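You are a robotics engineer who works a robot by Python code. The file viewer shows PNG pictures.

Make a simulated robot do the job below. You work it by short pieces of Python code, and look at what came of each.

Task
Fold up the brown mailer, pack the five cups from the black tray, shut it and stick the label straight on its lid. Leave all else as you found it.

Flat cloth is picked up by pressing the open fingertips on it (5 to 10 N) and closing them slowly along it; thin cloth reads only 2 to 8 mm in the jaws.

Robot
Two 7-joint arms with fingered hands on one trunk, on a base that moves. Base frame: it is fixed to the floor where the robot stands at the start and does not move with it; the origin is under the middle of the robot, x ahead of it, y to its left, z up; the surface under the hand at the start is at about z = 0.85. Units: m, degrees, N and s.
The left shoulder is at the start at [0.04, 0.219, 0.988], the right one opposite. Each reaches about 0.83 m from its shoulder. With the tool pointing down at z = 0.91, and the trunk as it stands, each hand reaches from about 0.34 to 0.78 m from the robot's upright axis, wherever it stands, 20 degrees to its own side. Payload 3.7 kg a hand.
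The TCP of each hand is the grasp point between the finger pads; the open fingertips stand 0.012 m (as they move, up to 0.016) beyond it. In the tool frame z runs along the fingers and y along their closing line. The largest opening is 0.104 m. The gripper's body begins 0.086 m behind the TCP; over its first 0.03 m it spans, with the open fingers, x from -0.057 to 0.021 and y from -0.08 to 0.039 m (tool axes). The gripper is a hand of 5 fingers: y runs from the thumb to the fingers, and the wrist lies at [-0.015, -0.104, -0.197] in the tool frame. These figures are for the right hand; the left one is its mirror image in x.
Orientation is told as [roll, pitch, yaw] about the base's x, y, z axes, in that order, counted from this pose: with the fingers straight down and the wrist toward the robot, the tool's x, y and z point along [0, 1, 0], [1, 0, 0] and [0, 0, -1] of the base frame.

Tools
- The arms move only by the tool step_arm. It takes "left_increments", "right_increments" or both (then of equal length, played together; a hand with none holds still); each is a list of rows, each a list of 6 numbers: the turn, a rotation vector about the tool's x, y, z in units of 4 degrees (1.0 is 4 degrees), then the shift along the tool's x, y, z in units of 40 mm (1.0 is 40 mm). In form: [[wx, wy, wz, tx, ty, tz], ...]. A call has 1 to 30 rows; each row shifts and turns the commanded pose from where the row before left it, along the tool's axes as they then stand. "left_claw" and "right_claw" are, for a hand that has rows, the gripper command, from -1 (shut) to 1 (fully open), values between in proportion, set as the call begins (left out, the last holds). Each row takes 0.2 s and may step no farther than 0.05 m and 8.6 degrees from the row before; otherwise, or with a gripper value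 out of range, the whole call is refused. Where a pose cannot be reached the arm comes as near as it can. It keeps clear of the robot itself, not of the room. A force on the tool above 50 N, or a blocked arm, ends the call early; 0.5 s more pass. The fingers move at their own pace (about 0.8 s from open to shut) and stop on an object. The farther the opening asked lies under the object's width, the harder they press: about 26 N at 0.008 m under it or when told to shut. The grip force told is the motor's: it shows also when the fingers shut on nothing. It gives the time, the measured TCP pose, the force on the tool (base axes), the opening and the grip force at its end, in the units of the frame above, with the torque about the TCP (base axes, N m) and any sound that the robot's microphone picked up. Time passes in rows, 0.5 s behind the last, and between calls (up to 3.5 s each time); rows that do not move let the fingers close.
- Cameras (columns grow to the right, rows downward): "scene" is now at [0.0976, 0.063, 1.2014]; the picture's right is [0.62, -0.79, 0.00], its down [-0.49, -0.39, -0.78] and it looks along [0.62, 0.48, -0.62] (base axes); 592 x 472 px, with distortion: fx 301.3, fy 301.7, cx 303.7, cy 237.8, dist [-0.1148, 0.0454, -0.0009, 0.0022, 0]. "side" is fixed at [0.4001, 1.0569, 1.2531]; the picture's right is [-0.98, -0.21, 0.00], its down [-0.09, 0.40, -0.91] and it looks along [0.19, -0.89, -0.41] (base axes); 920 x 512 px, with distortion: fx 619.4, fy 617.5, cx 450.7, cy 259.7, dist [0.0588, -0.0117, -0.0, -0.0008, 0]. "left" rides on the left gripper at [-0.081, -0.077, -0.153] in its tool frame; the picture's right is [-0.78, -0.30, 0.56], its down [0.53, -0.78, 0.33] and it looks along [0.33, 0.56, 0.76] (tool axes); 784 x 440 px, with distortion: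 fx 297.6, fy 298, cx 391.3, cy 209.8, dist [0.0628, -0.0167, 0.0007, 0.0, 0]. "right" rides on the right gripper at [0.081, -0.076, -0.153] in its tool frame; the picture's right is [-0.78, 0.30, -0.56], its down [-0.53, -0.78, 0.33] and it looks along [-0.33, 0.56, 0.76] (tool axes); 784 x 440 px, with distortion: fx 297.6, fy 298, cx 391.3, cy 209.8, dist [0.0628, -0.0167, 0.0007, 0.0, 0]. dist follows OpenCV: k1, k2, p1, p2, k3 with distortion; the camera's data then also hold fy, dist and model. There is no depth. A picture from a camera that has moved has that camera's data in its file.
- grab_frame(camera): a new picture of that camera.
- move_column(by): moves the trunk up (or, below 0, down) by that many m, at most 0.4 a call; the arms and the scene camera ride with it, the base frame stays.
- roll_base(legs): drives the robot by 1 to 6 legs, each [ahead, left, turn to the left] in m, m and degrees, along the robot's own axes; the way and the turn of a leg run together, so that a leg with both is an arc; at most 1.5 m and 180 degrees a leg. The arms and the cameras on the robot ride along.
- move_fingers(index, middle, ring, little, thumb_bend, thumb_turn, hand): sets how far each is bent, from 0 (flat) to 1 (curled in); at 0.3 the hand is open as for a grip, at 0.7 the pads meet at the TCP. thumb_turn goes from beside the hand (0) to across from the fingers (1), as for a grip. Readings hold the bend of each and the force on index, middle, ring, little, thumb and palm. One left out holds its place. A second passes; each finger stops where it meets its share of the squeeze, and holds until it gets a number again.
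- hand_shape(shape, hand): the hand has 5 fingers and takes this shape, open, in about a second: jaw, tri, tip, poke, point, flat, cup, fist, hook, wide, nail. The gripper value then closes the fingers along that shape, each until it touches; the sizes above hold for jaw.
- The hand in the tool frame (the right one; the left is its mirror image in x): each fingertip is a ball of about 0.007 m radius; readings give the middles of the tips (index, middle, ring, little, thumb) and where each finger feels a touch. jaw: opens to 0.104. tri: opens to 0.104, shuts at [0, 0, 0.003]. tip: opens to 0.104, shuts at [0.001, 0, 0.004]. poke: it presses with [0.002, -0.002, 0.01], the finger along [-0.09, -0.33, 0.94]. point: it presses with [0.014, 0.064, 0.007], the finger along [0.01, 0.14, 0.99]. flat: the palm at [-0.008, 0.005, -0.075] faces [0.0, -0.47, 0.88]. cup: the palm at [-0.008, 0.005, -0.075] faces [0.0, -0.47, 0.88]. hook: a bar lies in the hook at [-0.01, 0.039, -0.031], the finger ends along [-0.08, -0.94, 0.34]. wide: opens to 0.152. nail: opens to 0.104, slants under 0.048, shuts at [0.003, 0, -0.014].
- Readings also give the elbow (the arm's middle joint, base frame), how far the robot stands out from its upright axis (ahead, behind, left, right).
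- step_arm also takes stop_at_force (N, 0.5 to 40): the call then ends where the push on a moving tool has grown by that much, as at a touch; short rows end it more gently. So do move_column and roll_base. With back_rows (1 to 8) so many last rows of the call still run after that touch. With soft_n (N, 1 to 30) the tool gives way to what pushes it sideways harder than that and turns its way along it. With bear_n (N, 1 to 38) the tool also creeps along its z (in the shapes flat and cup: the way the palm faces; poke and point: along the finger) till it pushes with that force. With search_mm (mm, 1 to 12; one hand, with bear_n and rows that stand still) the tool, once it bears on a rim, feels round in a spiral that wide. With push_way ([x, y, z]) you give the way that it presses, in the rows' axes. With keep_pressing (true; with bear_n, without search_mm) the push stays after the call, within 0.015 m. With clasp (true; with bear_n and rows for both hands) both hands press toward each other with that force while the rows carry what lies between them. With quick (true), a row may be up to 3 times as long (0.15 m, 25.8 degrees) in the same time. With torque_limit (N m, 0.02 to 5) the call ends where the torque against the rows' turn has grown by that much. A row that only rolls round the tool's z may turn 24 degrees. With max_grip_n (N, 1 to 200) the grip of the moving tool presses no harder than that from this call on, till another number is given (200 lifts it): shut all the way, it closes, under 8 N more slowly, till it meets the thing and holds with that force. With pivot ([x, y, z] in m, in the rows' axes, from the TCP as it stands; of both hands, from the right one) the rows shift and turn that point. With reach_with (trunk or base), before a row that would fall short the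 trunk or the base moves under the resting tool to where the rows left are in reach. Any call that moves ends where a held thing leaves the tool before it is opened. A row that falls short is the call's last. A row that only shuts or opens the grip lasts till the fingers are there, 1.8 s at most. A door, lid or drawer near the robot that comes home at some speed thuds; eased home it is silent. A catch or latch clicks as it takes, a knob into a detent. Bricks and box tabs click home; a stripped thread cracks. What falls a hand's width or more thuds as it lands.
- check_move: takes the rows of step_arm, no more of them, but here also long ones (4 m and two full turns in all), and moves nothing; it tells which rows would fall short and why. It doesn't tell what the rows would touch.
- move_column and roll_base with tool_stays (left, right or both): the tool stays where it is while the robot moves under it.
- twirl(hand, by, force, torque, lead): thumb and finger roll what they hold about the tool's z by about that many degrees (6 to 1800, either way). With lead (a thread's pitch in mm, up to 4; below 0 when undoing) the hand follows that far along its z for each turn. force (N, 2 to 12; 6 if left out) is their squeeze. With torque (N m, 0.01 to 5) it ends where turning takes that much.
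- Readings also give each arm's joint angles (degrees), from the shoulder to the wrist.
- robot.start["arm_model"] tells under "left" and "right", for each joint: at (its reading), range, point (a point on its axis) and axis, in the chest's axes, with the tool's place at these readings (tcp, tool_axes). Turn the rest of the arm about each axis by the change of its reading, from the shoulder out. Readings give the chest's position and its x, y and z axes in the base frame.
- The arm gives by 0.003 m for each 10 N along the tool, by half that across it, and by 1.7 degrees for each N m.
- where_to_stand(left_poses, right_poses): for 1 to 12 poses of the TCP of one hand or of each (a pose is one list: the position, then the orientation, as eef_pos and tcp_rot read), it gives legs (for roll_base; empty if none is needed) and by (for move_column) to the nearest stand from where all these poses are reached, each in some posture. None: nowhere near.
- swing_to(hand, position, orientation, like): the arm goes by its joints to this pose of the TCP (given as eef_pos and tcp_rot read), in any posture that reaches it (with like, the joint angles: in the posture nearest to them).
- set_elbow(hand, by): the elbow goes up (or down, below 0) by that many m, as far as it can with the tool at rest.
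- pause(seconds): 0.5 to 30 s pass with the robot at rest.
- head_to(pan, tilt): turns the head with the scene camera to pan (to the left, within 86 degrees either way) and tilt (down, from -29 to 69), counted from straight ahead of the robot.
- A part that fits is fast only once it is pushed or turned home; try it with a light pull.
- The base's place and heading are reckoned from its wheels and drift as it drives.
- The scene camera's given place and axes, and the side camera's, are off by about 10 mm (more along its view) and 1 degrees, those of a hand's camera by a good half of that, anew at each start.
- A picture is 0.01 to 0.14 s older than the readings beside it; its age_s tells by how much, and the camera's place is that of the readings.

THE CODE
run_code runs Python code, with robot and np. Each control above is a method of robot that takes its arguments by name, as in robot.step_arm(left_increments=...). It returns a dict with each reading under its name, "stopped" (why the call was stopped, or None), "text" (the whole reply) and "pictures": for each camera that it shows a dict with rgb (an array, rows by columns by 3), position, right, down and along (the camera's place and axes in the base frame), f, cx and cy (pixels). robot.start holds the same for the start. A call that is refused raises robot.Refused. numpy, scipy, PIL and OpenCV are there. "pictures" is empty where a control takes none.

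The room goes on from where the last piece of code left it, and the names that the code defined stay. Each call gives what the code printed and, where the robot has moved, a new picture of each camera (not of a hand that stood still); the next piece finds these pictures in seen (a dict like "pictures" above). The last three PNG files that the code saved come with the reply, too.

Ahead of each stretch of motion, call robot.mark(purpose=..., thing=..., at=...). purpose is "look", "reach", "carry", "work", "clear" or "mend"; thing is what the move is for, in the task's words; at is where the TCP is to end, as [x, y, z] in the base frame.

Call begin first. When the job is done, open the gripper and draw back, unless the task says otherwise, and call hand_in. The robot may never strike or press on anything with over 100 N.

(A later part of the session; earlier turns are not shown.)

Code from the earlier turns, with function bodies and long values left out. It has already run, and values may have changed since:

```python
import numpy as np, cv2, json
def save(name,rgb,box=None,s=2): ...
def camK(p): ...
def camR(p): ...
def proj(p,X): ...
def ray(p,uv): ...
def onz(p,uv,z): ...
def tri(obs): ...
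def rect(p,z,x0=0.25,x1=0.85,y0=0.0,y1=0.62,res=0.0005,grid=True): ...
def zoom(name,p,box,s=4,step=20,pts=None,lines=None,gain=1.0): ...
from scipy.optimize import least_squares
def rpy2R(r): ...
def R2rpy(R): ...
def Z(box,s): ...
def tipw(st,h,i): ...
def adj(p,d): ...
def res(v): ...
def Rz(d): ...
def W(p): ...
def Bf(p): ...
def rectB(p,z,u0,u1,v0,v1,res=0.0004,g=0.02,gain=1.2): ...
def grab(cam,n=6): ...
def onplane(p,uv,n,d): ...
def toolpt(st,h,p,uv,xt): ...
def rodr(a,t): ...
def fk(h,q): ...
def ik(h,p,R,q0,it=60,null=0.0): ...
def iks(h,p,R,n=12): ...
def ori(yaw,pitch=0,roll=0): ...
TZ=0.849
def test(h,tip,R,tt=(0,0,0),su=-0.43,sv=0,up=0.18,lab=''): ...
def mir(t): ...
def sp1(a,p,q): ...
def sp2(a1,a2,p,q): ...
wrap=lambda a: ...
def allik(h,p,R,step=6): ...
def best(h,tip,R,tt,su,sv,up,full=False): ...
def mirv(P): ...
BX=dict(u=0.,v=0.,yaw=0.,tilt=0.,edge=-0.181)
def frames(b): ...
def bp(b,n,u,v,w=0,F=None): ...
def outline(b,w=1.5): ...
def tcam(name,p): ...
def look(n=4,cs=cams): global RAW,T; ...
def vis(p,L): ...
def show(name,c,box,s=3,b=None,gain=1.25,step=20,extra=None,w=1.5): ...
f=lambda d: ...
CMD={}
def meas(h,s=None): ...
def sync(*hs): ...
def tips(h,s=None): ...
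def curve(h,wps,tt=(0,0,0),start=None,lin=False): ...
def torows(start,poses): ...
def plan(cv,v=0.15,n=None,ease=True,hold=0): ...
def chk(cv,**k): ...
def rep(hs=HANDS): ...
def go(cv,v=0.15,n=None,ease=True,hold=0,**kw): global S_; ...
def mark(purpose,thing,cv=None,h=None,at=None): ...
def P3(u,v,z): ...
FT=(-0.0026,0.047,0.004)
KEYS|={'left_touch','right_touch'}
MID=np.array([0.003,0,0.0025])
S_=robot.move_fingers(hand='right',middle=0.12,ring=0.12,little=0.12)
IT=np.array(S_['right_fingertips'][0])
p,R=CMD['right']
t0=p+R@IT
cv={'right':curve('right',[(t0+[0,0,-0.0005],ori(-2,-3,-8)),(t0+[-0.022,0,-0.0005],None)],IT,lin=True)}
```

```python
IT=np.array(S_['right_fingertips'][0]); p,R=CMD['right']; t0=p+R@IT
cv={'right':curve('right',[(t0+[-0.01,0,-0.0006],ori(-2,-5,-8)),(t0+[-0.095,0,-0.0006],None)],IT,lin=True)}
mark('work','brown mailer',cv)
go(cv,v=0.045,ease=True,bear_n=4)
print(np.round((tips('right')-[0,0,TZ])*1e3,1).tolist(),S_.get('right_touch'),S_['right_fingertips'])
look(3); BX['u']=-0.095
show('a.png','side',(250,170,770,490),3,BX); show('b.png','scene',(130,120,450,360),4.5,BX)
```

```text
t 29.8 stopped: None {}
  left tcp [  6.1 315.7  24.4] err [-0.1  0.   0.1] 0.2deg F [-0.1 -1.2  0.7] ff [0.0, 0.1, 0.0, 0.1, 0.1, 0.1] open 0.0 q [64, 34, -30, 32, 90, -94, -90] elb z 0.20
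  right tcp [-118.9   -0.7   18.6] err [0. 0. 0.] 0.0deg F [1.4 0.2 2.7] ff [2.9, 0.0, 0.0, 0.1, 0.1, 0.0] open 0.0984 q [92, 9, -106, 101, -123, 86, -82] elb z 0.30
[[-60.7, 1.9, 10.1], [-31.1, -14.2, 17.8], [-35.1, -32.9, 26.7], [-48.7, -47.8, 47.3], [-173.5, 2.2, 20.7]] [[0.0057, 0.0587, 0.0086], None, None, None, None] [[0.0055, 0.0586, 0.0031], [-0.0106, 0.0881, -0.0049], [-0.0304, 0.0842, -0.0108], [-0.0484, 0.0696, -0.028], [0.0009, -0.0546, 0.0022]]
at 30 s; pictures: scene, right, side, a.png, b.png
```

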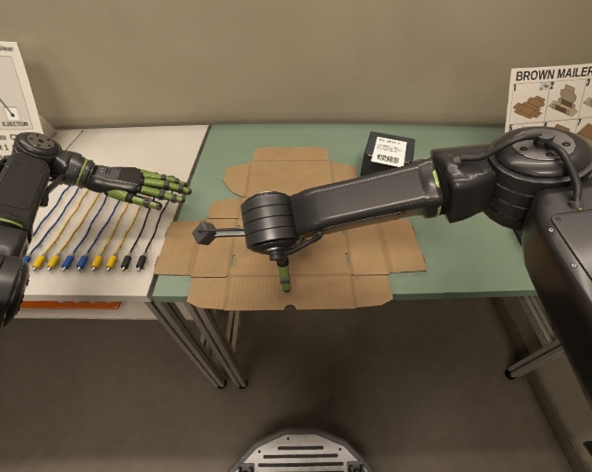

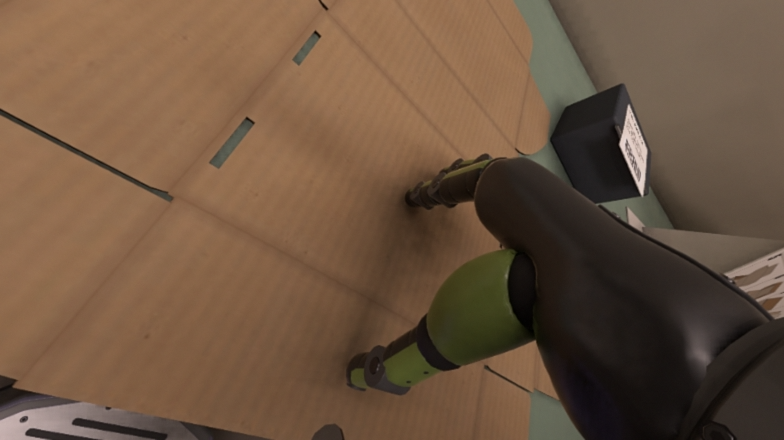

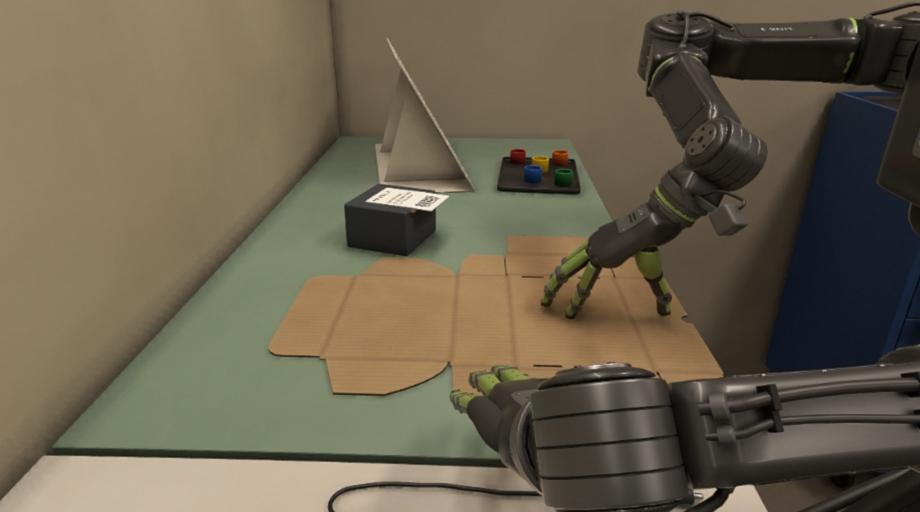

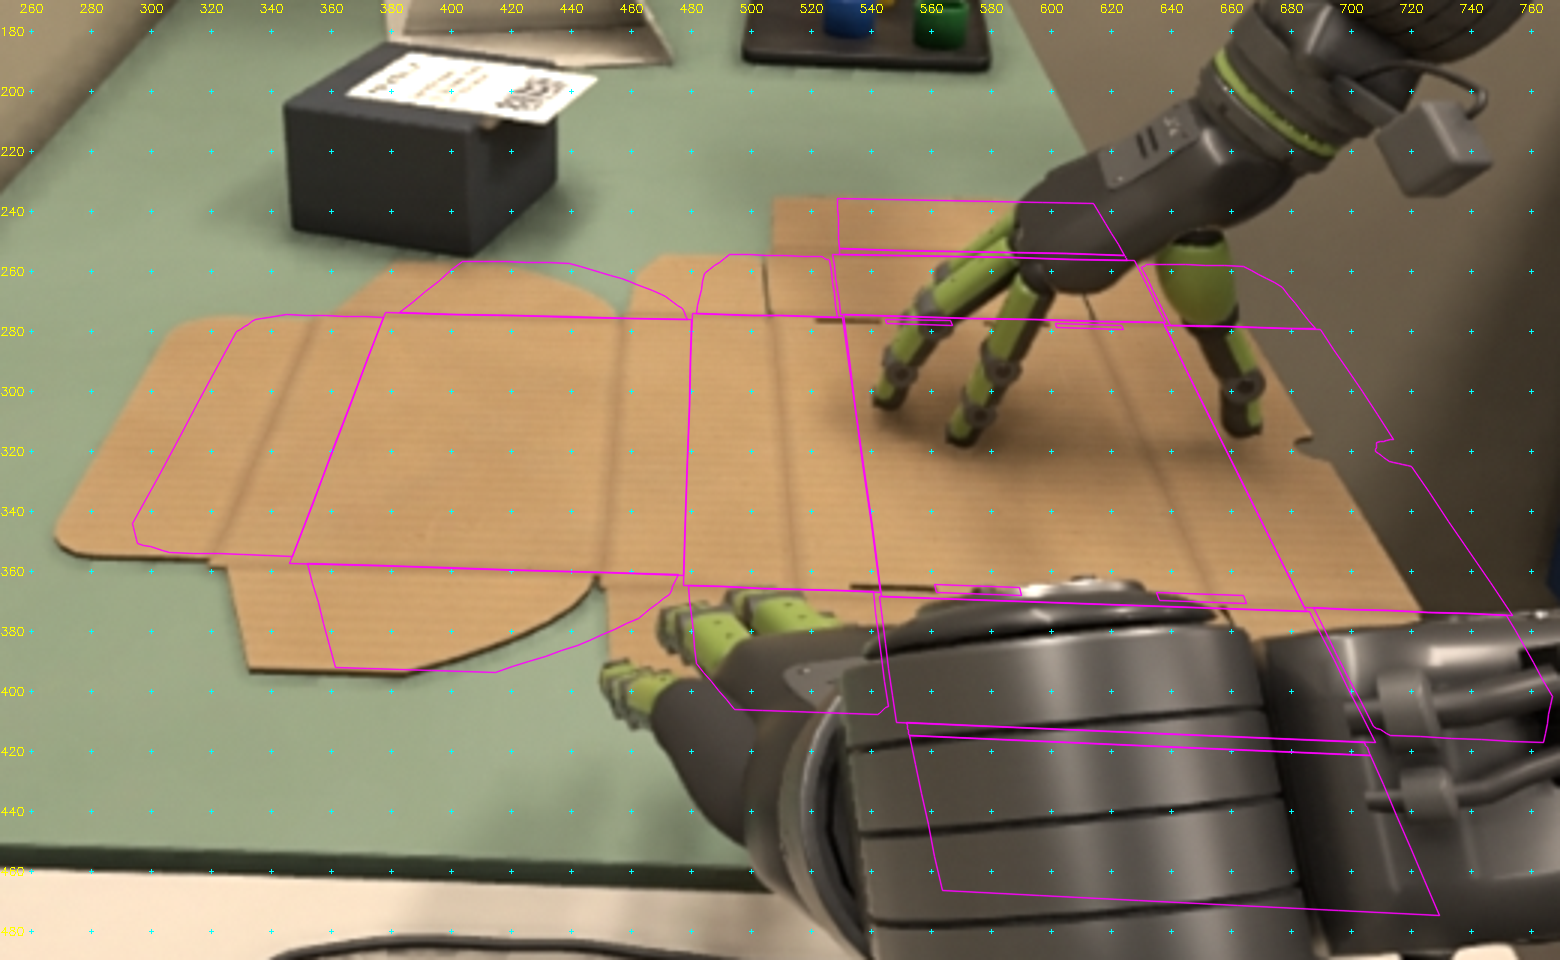

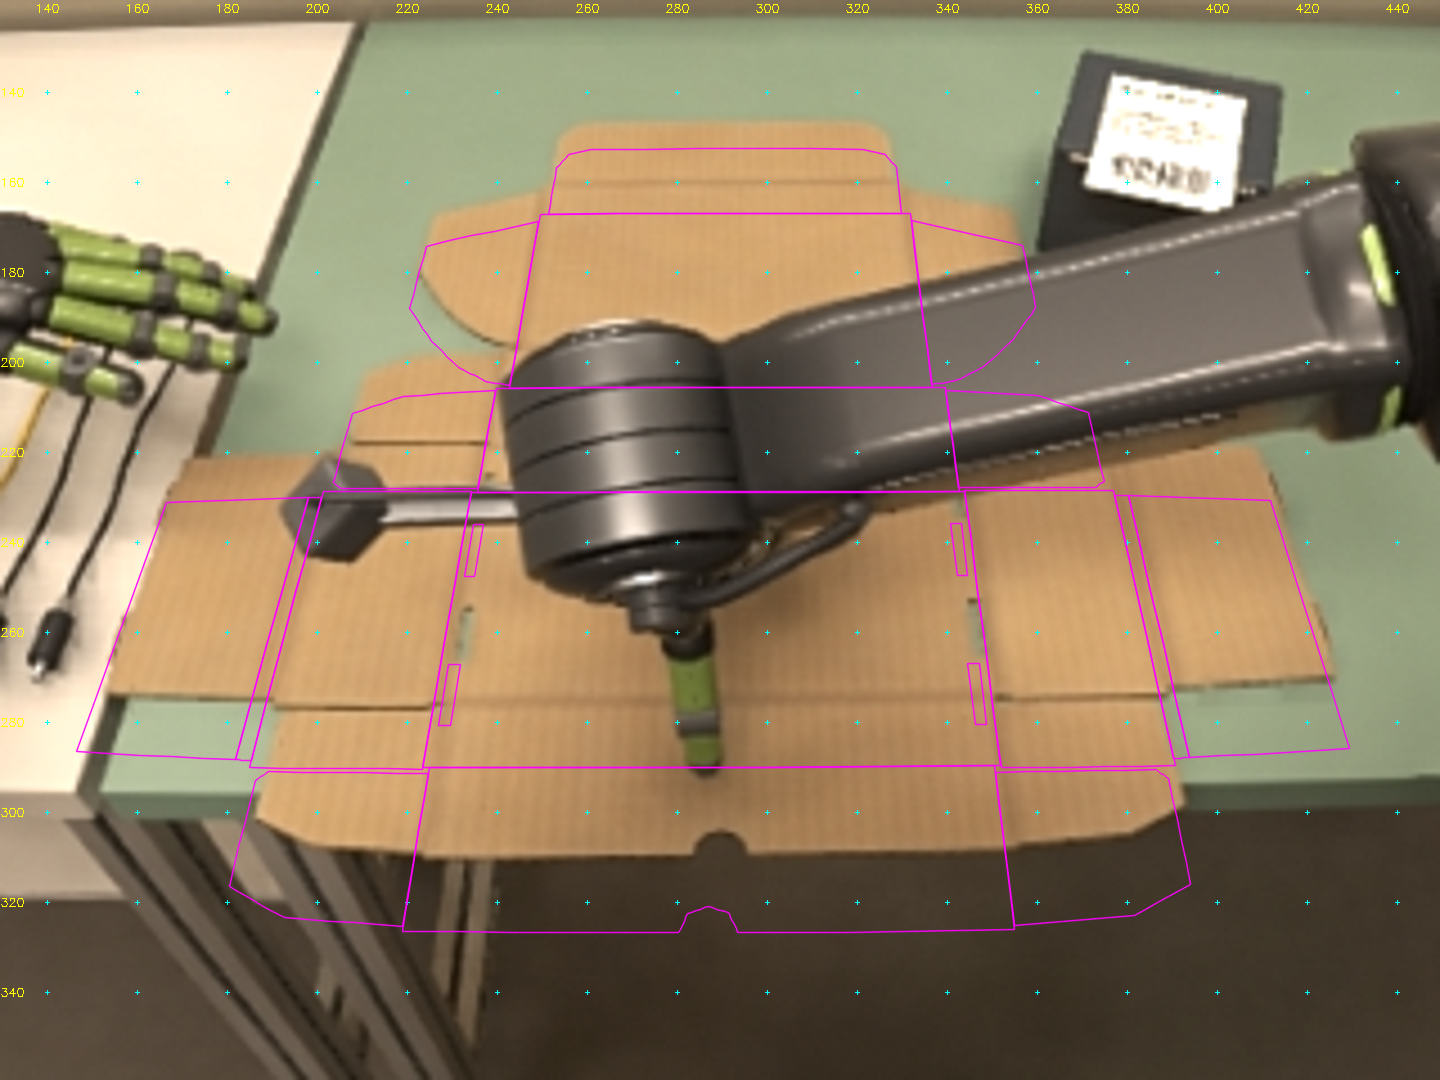

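```python
DOWN=np.array([0,0,-1.])
def way(h,d): return [float(x) for x in CMD[h][1].T@np.array(d,float)]
def fitbox(b,picks,free,verbose=True):
    def f(x):
        c=dict(b); c.update(zip(free,x)); F=frames(c)
        return np.concatenate([proj(T[cam],bp(c,n,u,v,w,F))[0]-np.array(uv) for cam,n,u,v,w,uv in picks])
    r=least_squares(f,[b.get(k,0) for k in free],x_scale=[0.001 if k in('u','v','dz') else 1 for k in free],loss='soft_l1')
    b.update(zip(free,r.x))
    if verbose: print({k:round(float(b[k]),4) for k in free},np.round(r.fun,1))
z=Z((250,170),3)
fitbox(BX,[('side','duL',272,175,1.5,z(249,670)),('side','duL',215.6,175,1.5,z(405,674)),('side','front',-150,-11.4,1.5,z(1313,435)),('side','inR',71.3,-272.6,1.5,z(773,198)),('side','base',56.5,114.6,1.5,z(850,587))],['u','v','yaw'])
du=-0.149-BX['u']
IT=np.array(S_['right_fingertips'][0]); p,R=CMD['right']; t0=p+R@IT
cv={'right':curve('right',[(t0+[-0.0005,0,-0.0012],None),(t0+[-0.04,0,-0.0012],None),(t0+[du-0.002,-0.018,-0.0012],None)],IT)}
mark('work','brown mailer',cv)
go(cv,v=0.03,ease=True,bear_n=7,push_way=way('right',DOWN))
print(np.round((tips('right')-[0,0,TZ])*1e3,1).tolist(),S_.get('right_touch'),S_['right_fingertips'])
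look(3); BX['u']=-0.149; BX['v']=-0.018
show('a.png','side',(300,170,820,490),3,BX); show('b.png','right',(0,0,560,440),2.8,BX)
```

```text
{'u': -0.0623, 'v': 0.0004, 'yaw': 0.6461} [-1.   0.   0.5 -0.1 -0.1 -0.1  0.1 -0.1  0.3 -0. ]
t 33.4 stopped: None {}
  left tcp [  5.9 315.7  24.4] err [-0.3  0.   0.1] 0.2deg F [-0.3  0.2 -1. ] ff [0.1, 0.0, 0.0, 0.0, 0.0, 0.1] open 0.0 q [64, 34, -30, 32, 90, -94, -90] elb z 0.20
  right tcp [-206.1  -19.3   16.4] err [0. 0. 0.] 0.0deg F [2.2 1.8 6.2] ff [6.5, 0.0, 0.0, 0.1, 0.0, 0.1] open 0.101 q [92, 10, -107, 119, -125, 95, -67] elb z 0.30
[[-145.5, -15.8, 9.8], [-118.3, -32.6, 16.4], [-122.3, -51.3, 25.1], [-136.0, -66.3, 45.6], [-260.7, -16.6, 18.0]] [[0.0071, 0.0626, 0.0061], None, None, None, None] [[0.0061, 0.0608, 0.0015], [-0.0106, 0.0881, -0.0049], [-0.0304, 0.0842, -0.0108], [-0.0484, 0.0696, -0.028], [0.0009, -0.0546, 0.0022]]
at 33 s; pictures: scene, right, side, a.png, b.png
```

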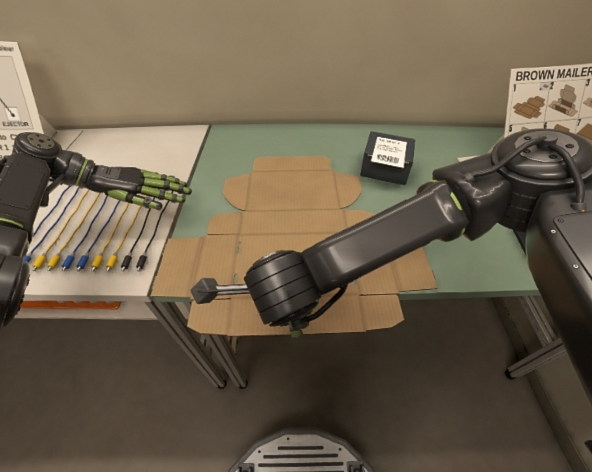

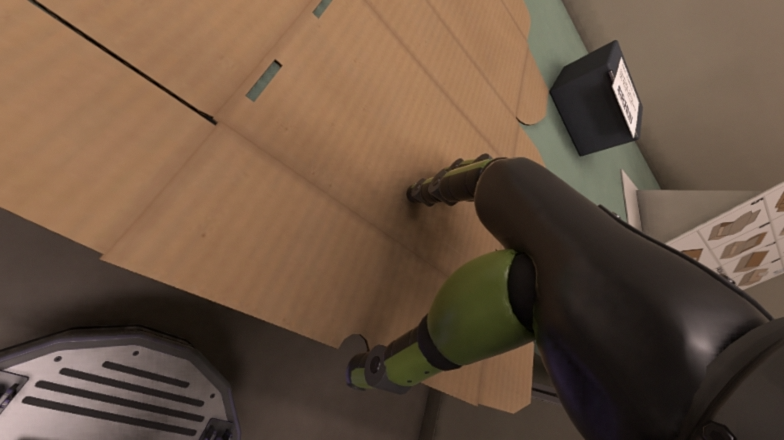

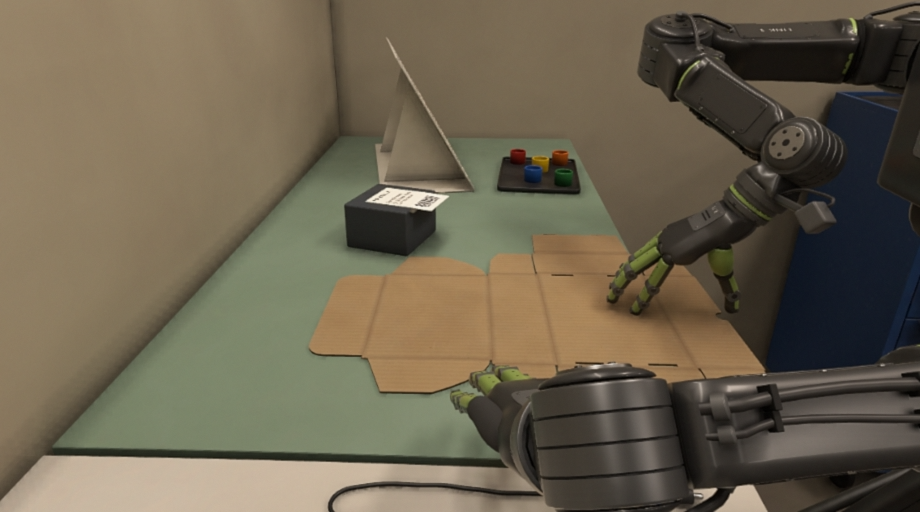

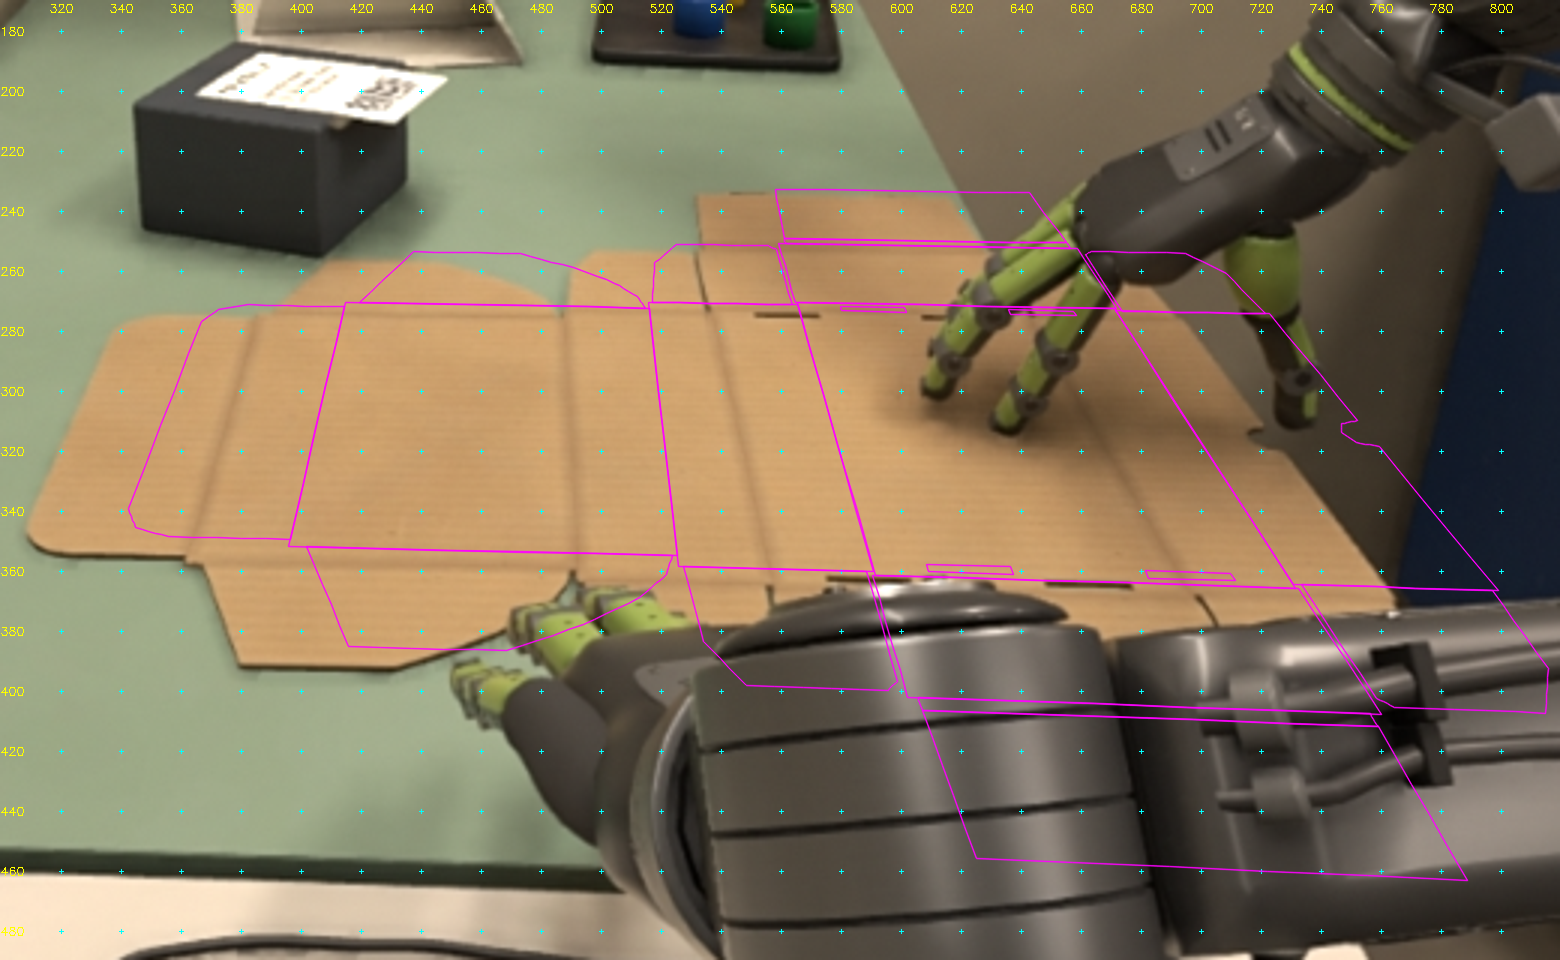

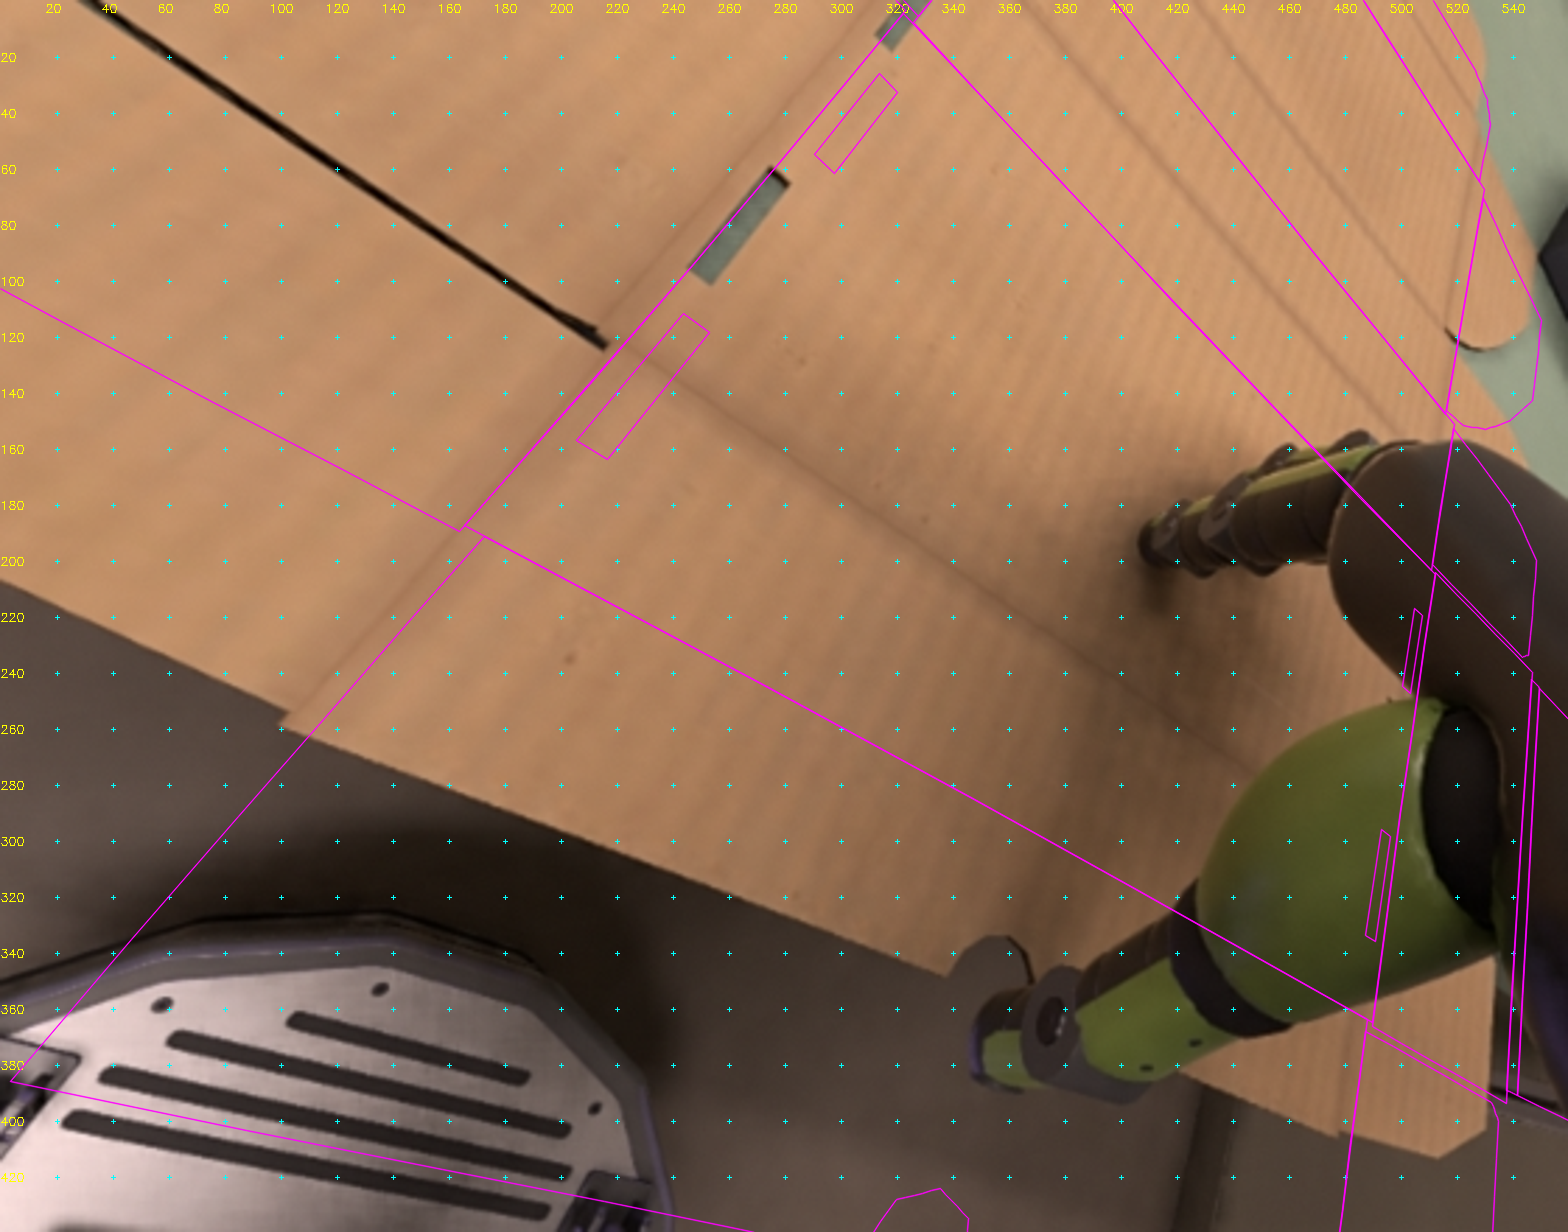

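```python
z=Z((300,170),3); z2=Z((0,0),2.8)
fitbox(BX,[('side','duL',272,175,1.5,z(240,664)),('side','duL',215.6,175,1.5,z(398,668)),('side','front',-150,-11.4,1.5,z(1263,429)),('side','inR',71.3,-272.6,1.5,z(696,195)),('side','base',56.5,114.6,1.5,z(828,579)),
 ('right','base',-40.8,114.6,1.5,z2(739,226)),('right','front',-150,118,1.5,z2(278,724)),('right','front',-150,11.4,1.5,z2(946,977))],['u','v','yaw'])
mark('reach','brown mailer',at=P3(-140,-12,30))
S_=robot.move_fingers(hand='right',index=0.14,middle=0.12,ring=0.08,little=0.1,thumb_bend=0.55); rep(('right',)); sync('right')
print(S_['right_fingertips'],S_.get('right_touch'),S_['right_bend'],np.round((tips('right')-[0,0,TZ])*1e3,1).tolist())
```

```text
{'u': -0.1074, 'v': -0.0116, 'yaw': 1.7363} [-1.  -0.6 -0.4 -1.2 -1.2 -2.7 -0.9 -1.  -1.1 -1.4 -0.6 -1.6 -0.4  2.
  0.1  0.1]
t 34.6 stopped: None {}
  right tcp [-208.8  -20.3   11.7] err [-2.7 -1.  -4.7] 1.0deg F [ 0.7 -0.1  0.5] ff [0.0, 0.0, 0.1, 0.0, 0.0, 0.0] open 0.115 q [91, 10, -107, 119, -124, 94, -68] elb z 0.30
[[0.0083, 0.0851, -0.0123], [-0.0114, 0.0892, -0.0047], [-0.0306, 0.0883, -0.0142], [-0.0499, 0.0712, -0.0298], [-0.0009, -0.0446, 0.0042]] None [0.1, 0.12, 0.08, 0.08, 0.33, 1.0] [[-122.8, -14.0, 15.3], [-119.9, -34.7, 10.1], [-120.5, -52.4, 22.3], [-136.7, -68.7, 41.8], [-253.6, -19.9, 11.6]]
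at 35 s; pictures: scene, right, side
```

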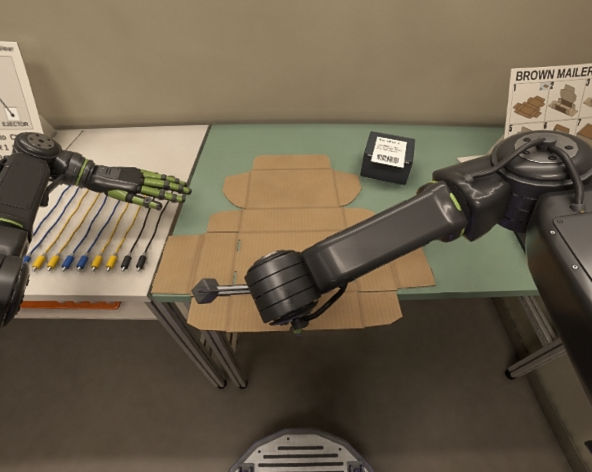

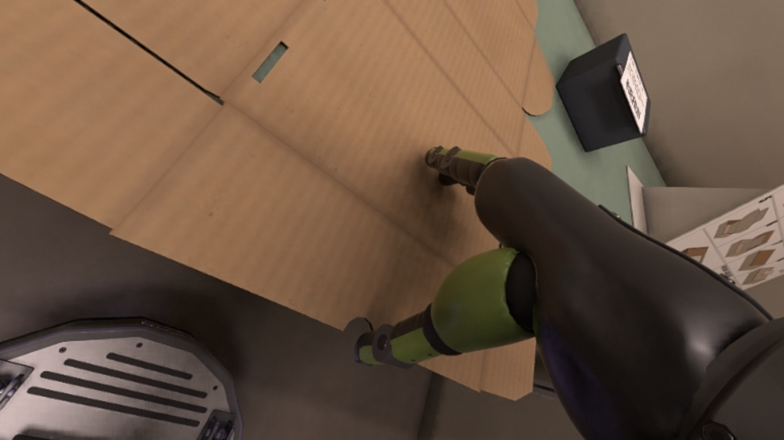

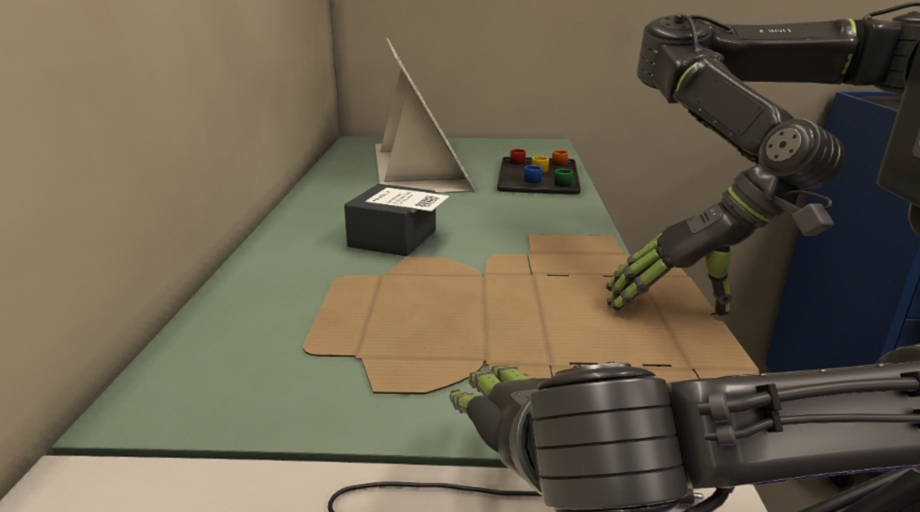

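```python
MT=np.array(S_['right_fingertips'][1]); p,R=CMD['right']; t0=p+R@MT
cv={'right':curve('right',[(t0+[0.015,0.002,0.012],None),(P3(-52,-28,22),ori(0,-8,-12)),(P3(-38,-28,11.5),None)],MT)}
mark('reach','brown mailer',cv); go(cv,v=0.1)
print(S_['right_fingertips'],S_['right_bend'],np.round((tips('right')-[0,0,TZ])*1e3,1).tolist())
cv={'right':curve('right',[(P3(-38.5,-28,6),None),(P3(-88,-33,6),None)],MT,lin=True)}
mark('work','brown mailer',cv)
go(cv,v=0.03,ease=False,bear_n=5,push_way=way('right',DOWN))
print(np.round((tips('right')-[0,0,TZ])*1e3,1).tolist(),S_.get('right_touch'),S_['right_fingertips'])
look(3); BX['u']=-0.145; BX['v']=-0.015
show('a.png','side',(300,170,820,490),3,BX); show('b.png','right',(0,0,560,440),2.8,BX)
```

```text
t 36.2 stopped: None {}
  left tcp [  6.1 315.7  24.4] err [-0.1  0.   0.1] 0.2deg F [-0.2  0.8  0.3] ff [0.1, 0.1, 0.0, 0.0, 0.0, 0.0] open 0.0 q [64, 34, -30, 32, 90, -94, -90] elb z 0.20
  right tcp [-126.4  -16.6   17.1] err [ 0.6 -1.3  0.4] 0.4deg F [-0.2 -0.2 -0.5] ff [0.0, 0.1, 0.0, 0.0, 0.0, 0.0] open 0.1112 q [93, 9, -106, 100, -119, 87, -87] elb z 0.31
[[0.0085, 0.081, -0.0086], [-0.0114, 0.0892, -0.0047], [-0.0306, 0.0883, -0.0142], [-0.0499, 0.0712, -0.0298], [-0.0009, -0.0446, 0.0042]] [0.13, 0.12, 0.08, 0.08, 0.33, 1.0] [[-45.0, -9.3, 12.2], [-37.5, -29.8, 11.5], [-37.1, -46.6, 24.8], [-51.9, -61.7, 46.3], [-171.2, -16.8, 19.5]]
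t 38.7 stopped: None {}
  left tcp [  6.  315.8  24.3] err [-0.2  0.1  0. ] 0.2deg F [ 0.6  0.5 -0.6] ff [0.0, 0.0, 0.1, 0.0, 0.0, 0.0] open 0.0 q [64, 34, -30, 32, 90, -94, -90] elb z 0.20
  right tcp [-173.2  -20.2   12.7] err [0. 0. 0.] 0.0deg F [ 1.7 -0.6  3.8] ff [0.6, 3.9, 0.0, 0.1, 0.0, 0.1] open 0.1126 q [92, 9, -107, 110, -120, 92, -77] elb z 0.31
[[-90.3, -12.4, 10.2], [-83.2, -31.5, 10.6], [-84.1, -50.3, 22.1], [-99.2, -65.4, 43.3], [-218.4, -20.1, 14.2]] [[0.0097, 0.082, -0.0037], [-0.0063, 0.0952, -0.0016], None, None, None] [[0.0089, 0.0823, -0.0097], [-0.0098, 0.0899, -0.007], [-0.0306, 0.0883, -0.0142], [-0.0499, 0.0712, -0.0298], [-0.0006, -0.045, 0.0042]]
at 39 s; pictures: scene, right, side, a.png, b.png
```

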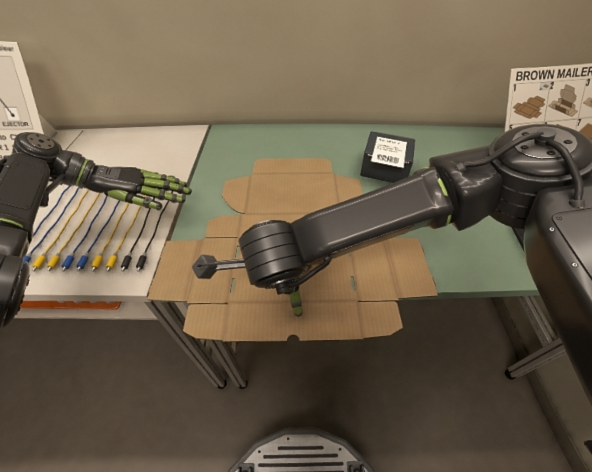

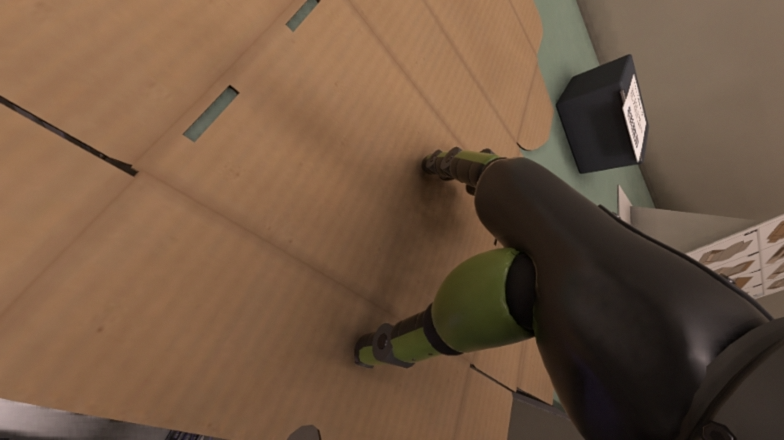

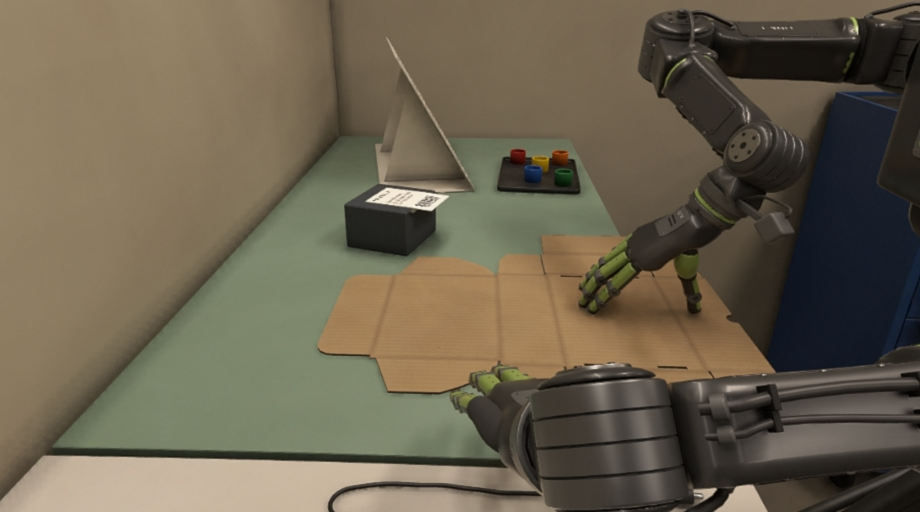

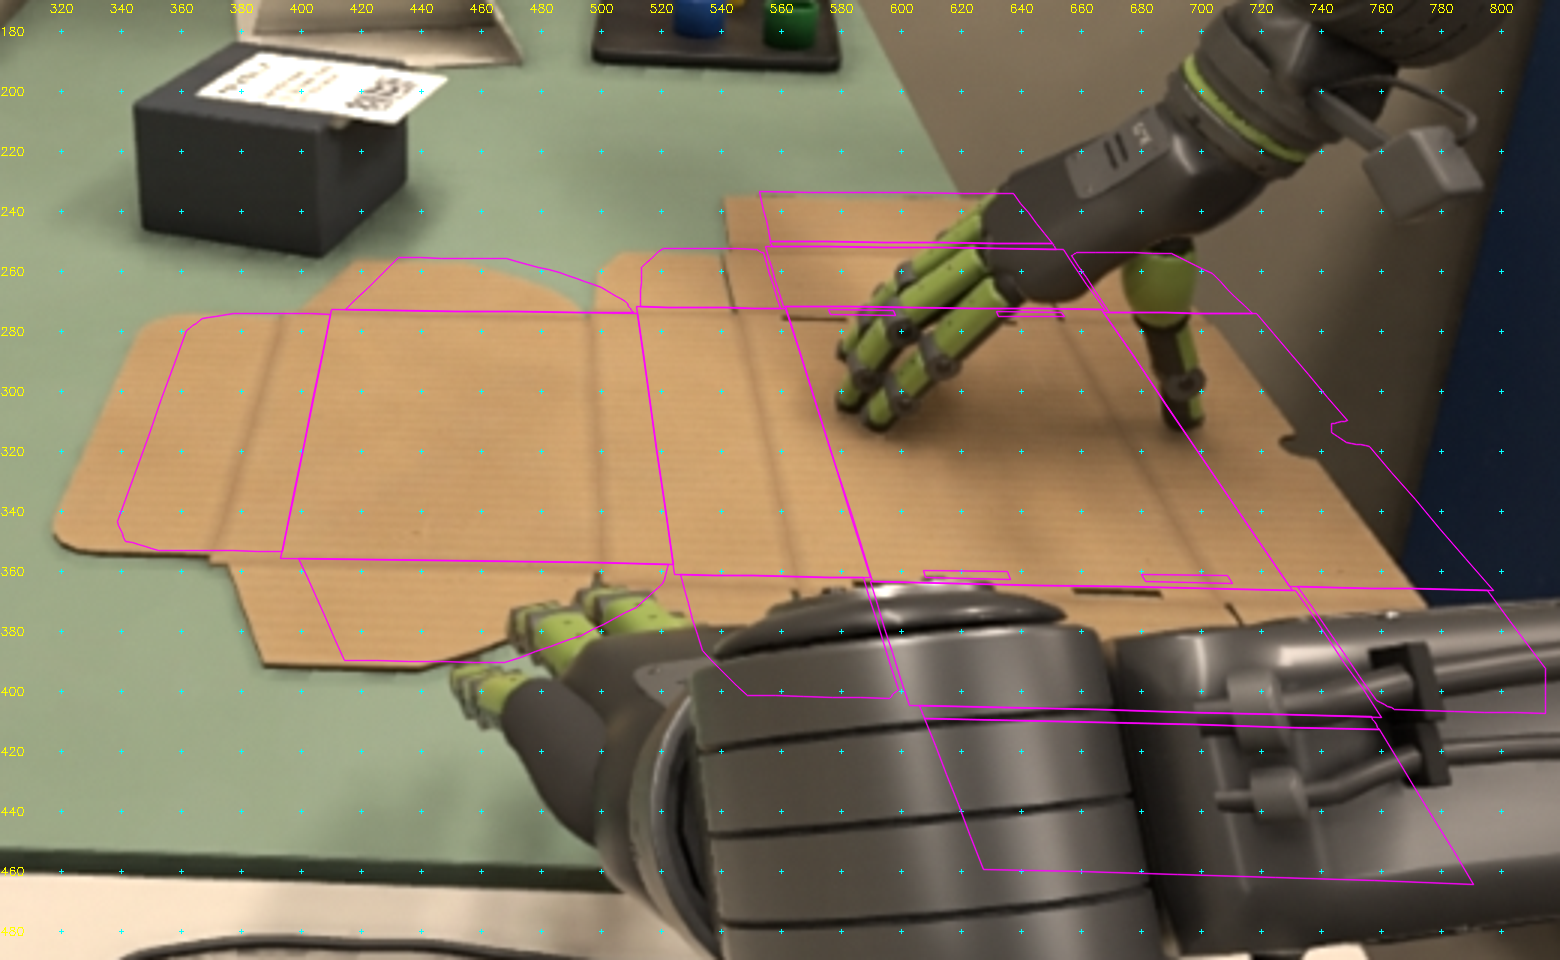

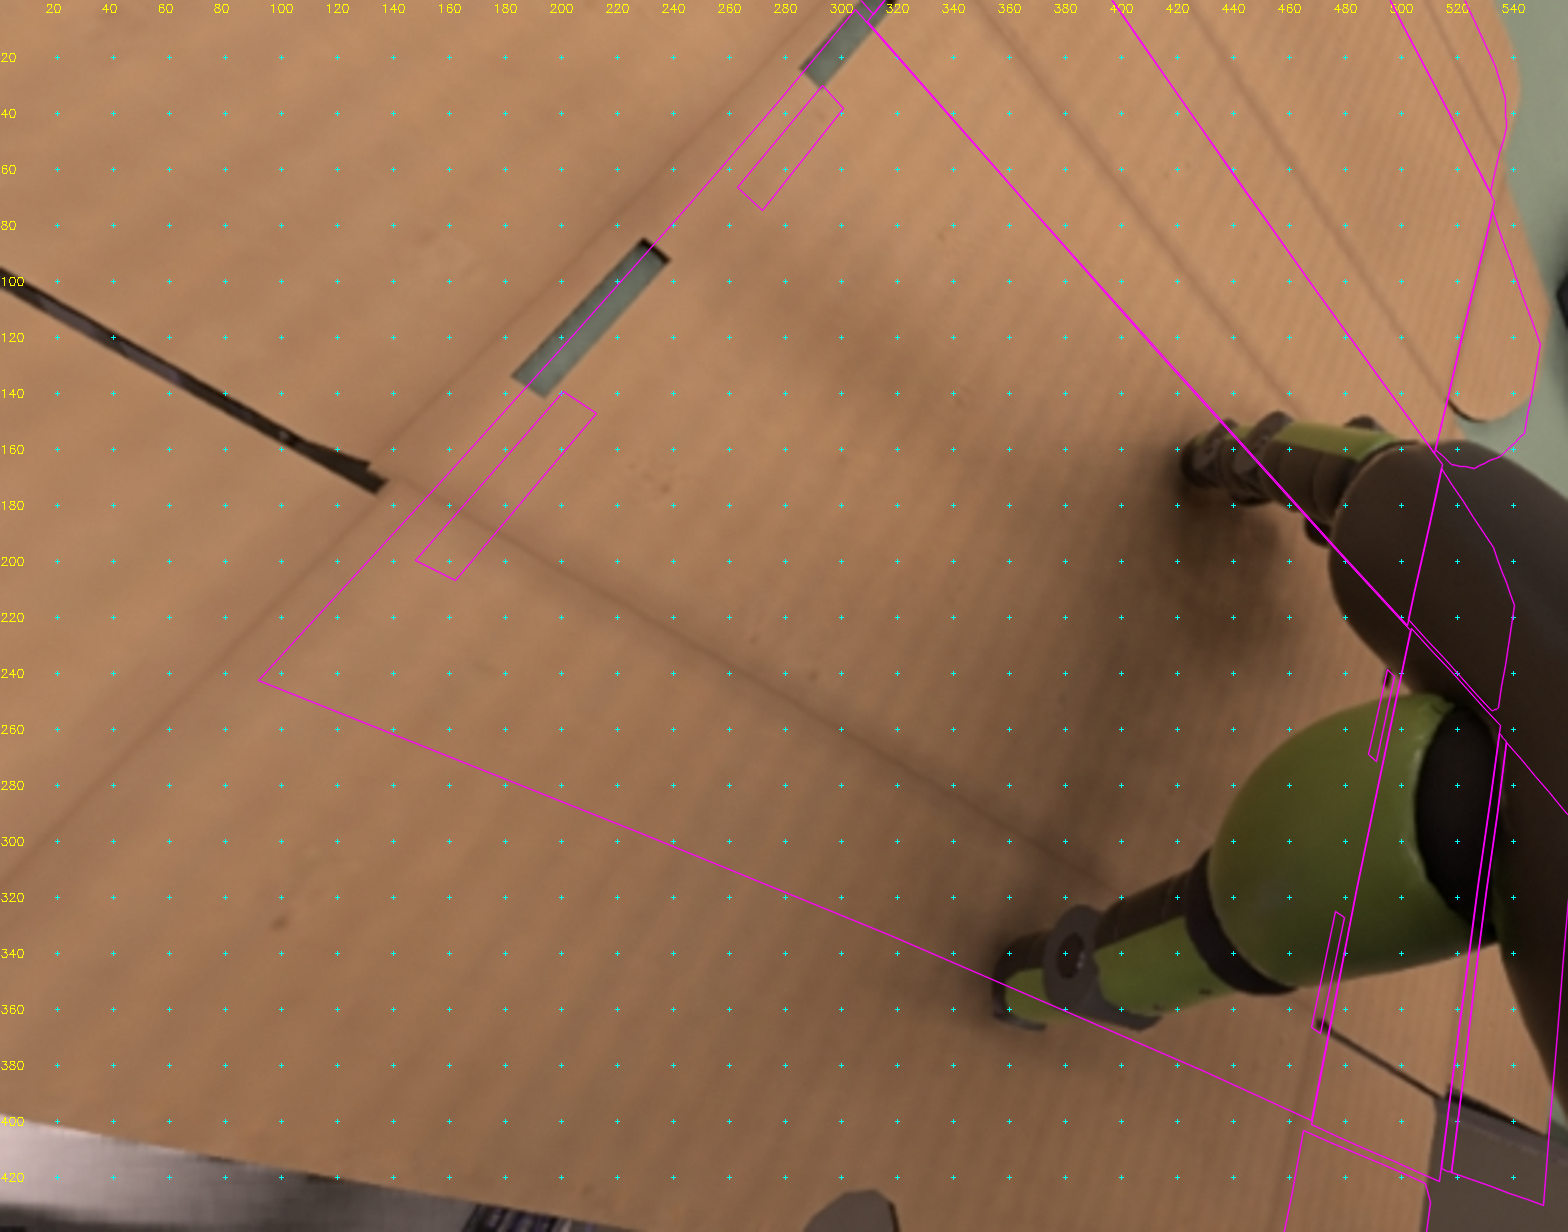

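```python
fitbox(BX,[('side','duL',272,175,1.5,z(264,663)),('side','duL',215.6,175,1.5,z(422,667)),('side','front',-150,-11.4,1.5,z(1295,435)),('side','inR',71.3,-272.6,1.5,z(724,197)),
 ('right','base',-40.8,114.6,1.5,z2(591,317)),('right','base',25,114.6,1.5,z2(810,79))],['u','v','yaw'])
mark('mend','brown mailer',at=CMD['right'][0])
S_=robot.move_fingers(hand='right',middle=0.0,ring=0.0); rep(('right',)); sync('right')
print(S_['right_fingertips'],S_.get('right_touch'),np.round((tips('right')-[0,0,TZ])*1e3,1).tolist())
IT=np.array(S_['right_fingertips'][0]); p,R=CMD['right']; t0=p+R@IT; du=-0.149-BX['u']
cv={'right':curve('right',[(t0+[-0.004,0,0],ori(0,-10,-12)),(t0+[du-0.003,-0.004,0],None)],IT,lin=True)}
mark('work','brown mailer',cv)
go(cv,v=0.025,ease=False,bear_n=4,push_way=way('right',DOWN))
print(np.round((tips('right')-[0,0,TZ])*1e3,1).tolist(),S_.get('right_touch'),S_['right_fingertips'])
look(3); BX['u']=-0.149; BX['v']-=0.004
show('a.png','side',(300,170,820,490),3,BX); show('b.png','right',(0,0,560,440),2.8,BX)
```

```text
{'u': -0.1187, 'v': -0.0088, 'yaw': 0.7435} [-1.1 -1.  -0.6 -1.1 -1.2 -2.4 -0.8 -1.1 -0.5 -0.1 -2.5  1.2]
t 40.0 stopped: None {}
  right tcp [-175.5  -21.2   10.1] err [-2.3 -1.  -2.6] 0.6deg F [-0.7 -0.1  1.5] ff [1.8, 0.0, 0.0, 0.0, 0.0, 0.0] open 0.1171 q [92, 9, -107, 110, -120, 92, -78] elb z 0.30
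[[0.0089, 0.0841, -0.0137], [-0.0093, 0.1046, -0.0201], [-0.033, 0.0968, -0.0237], [-0.0499, 0.0712, -0.0298], [-0.0003, -0.0459, 0.004]] [[0.01, 0.0865, -0.007], None, None, None, None] [[-90.2, -12.6, 10.4], [-69.2, -29.8, 17.7], [-76.6, -52.0, 27.1], [-101.2, -66.4, 39.9], [-221.5, -20.7, 12.4]]
t 42.1 stopped: None {}
  left tcp [  6.  315.8  24.3] err [-0.2  0.1  0. ] 0.2deg F [0.2 0.6 0.3] ff [0.0, 0.0, 0.0, 0.0, 0.0, 0.1] open 0.0 q [64, 34, -30, 32, 90, -94, -90] elb z 0.20
  right tcp [-210.8  -23.3    6.8] err [0. 0. 0.] 0.0deg F [0.3 0.1 0.1] ff [0.0, 0.5, 0.0, 0.1, 0.1, 0.0] open 0.1328 q [92, 9, -107, 114, -118, 94, -74] elb z 0.30
[[-112.1, -6.3, 10.9], [-103.0, -31.4, 10.8], [-111.2, -54.0, 19.6], [-135.3, -68.3, 33.6], [-258.8, -24.2, 11.4]] [None, [-0.0082, 0.1063, -0.0144], None, None, None] [[0.0155, 0.0958, -0.0252], [-0.009, 0.1057, -0.0214], [-0.033, 0.0968, -0.0237], [-0.0499, 0.0712, -0.0298], [-0.0018, -0.048, 0.0044]]
at 42 s; pictures: scene, right, side, a.png, b.png
```

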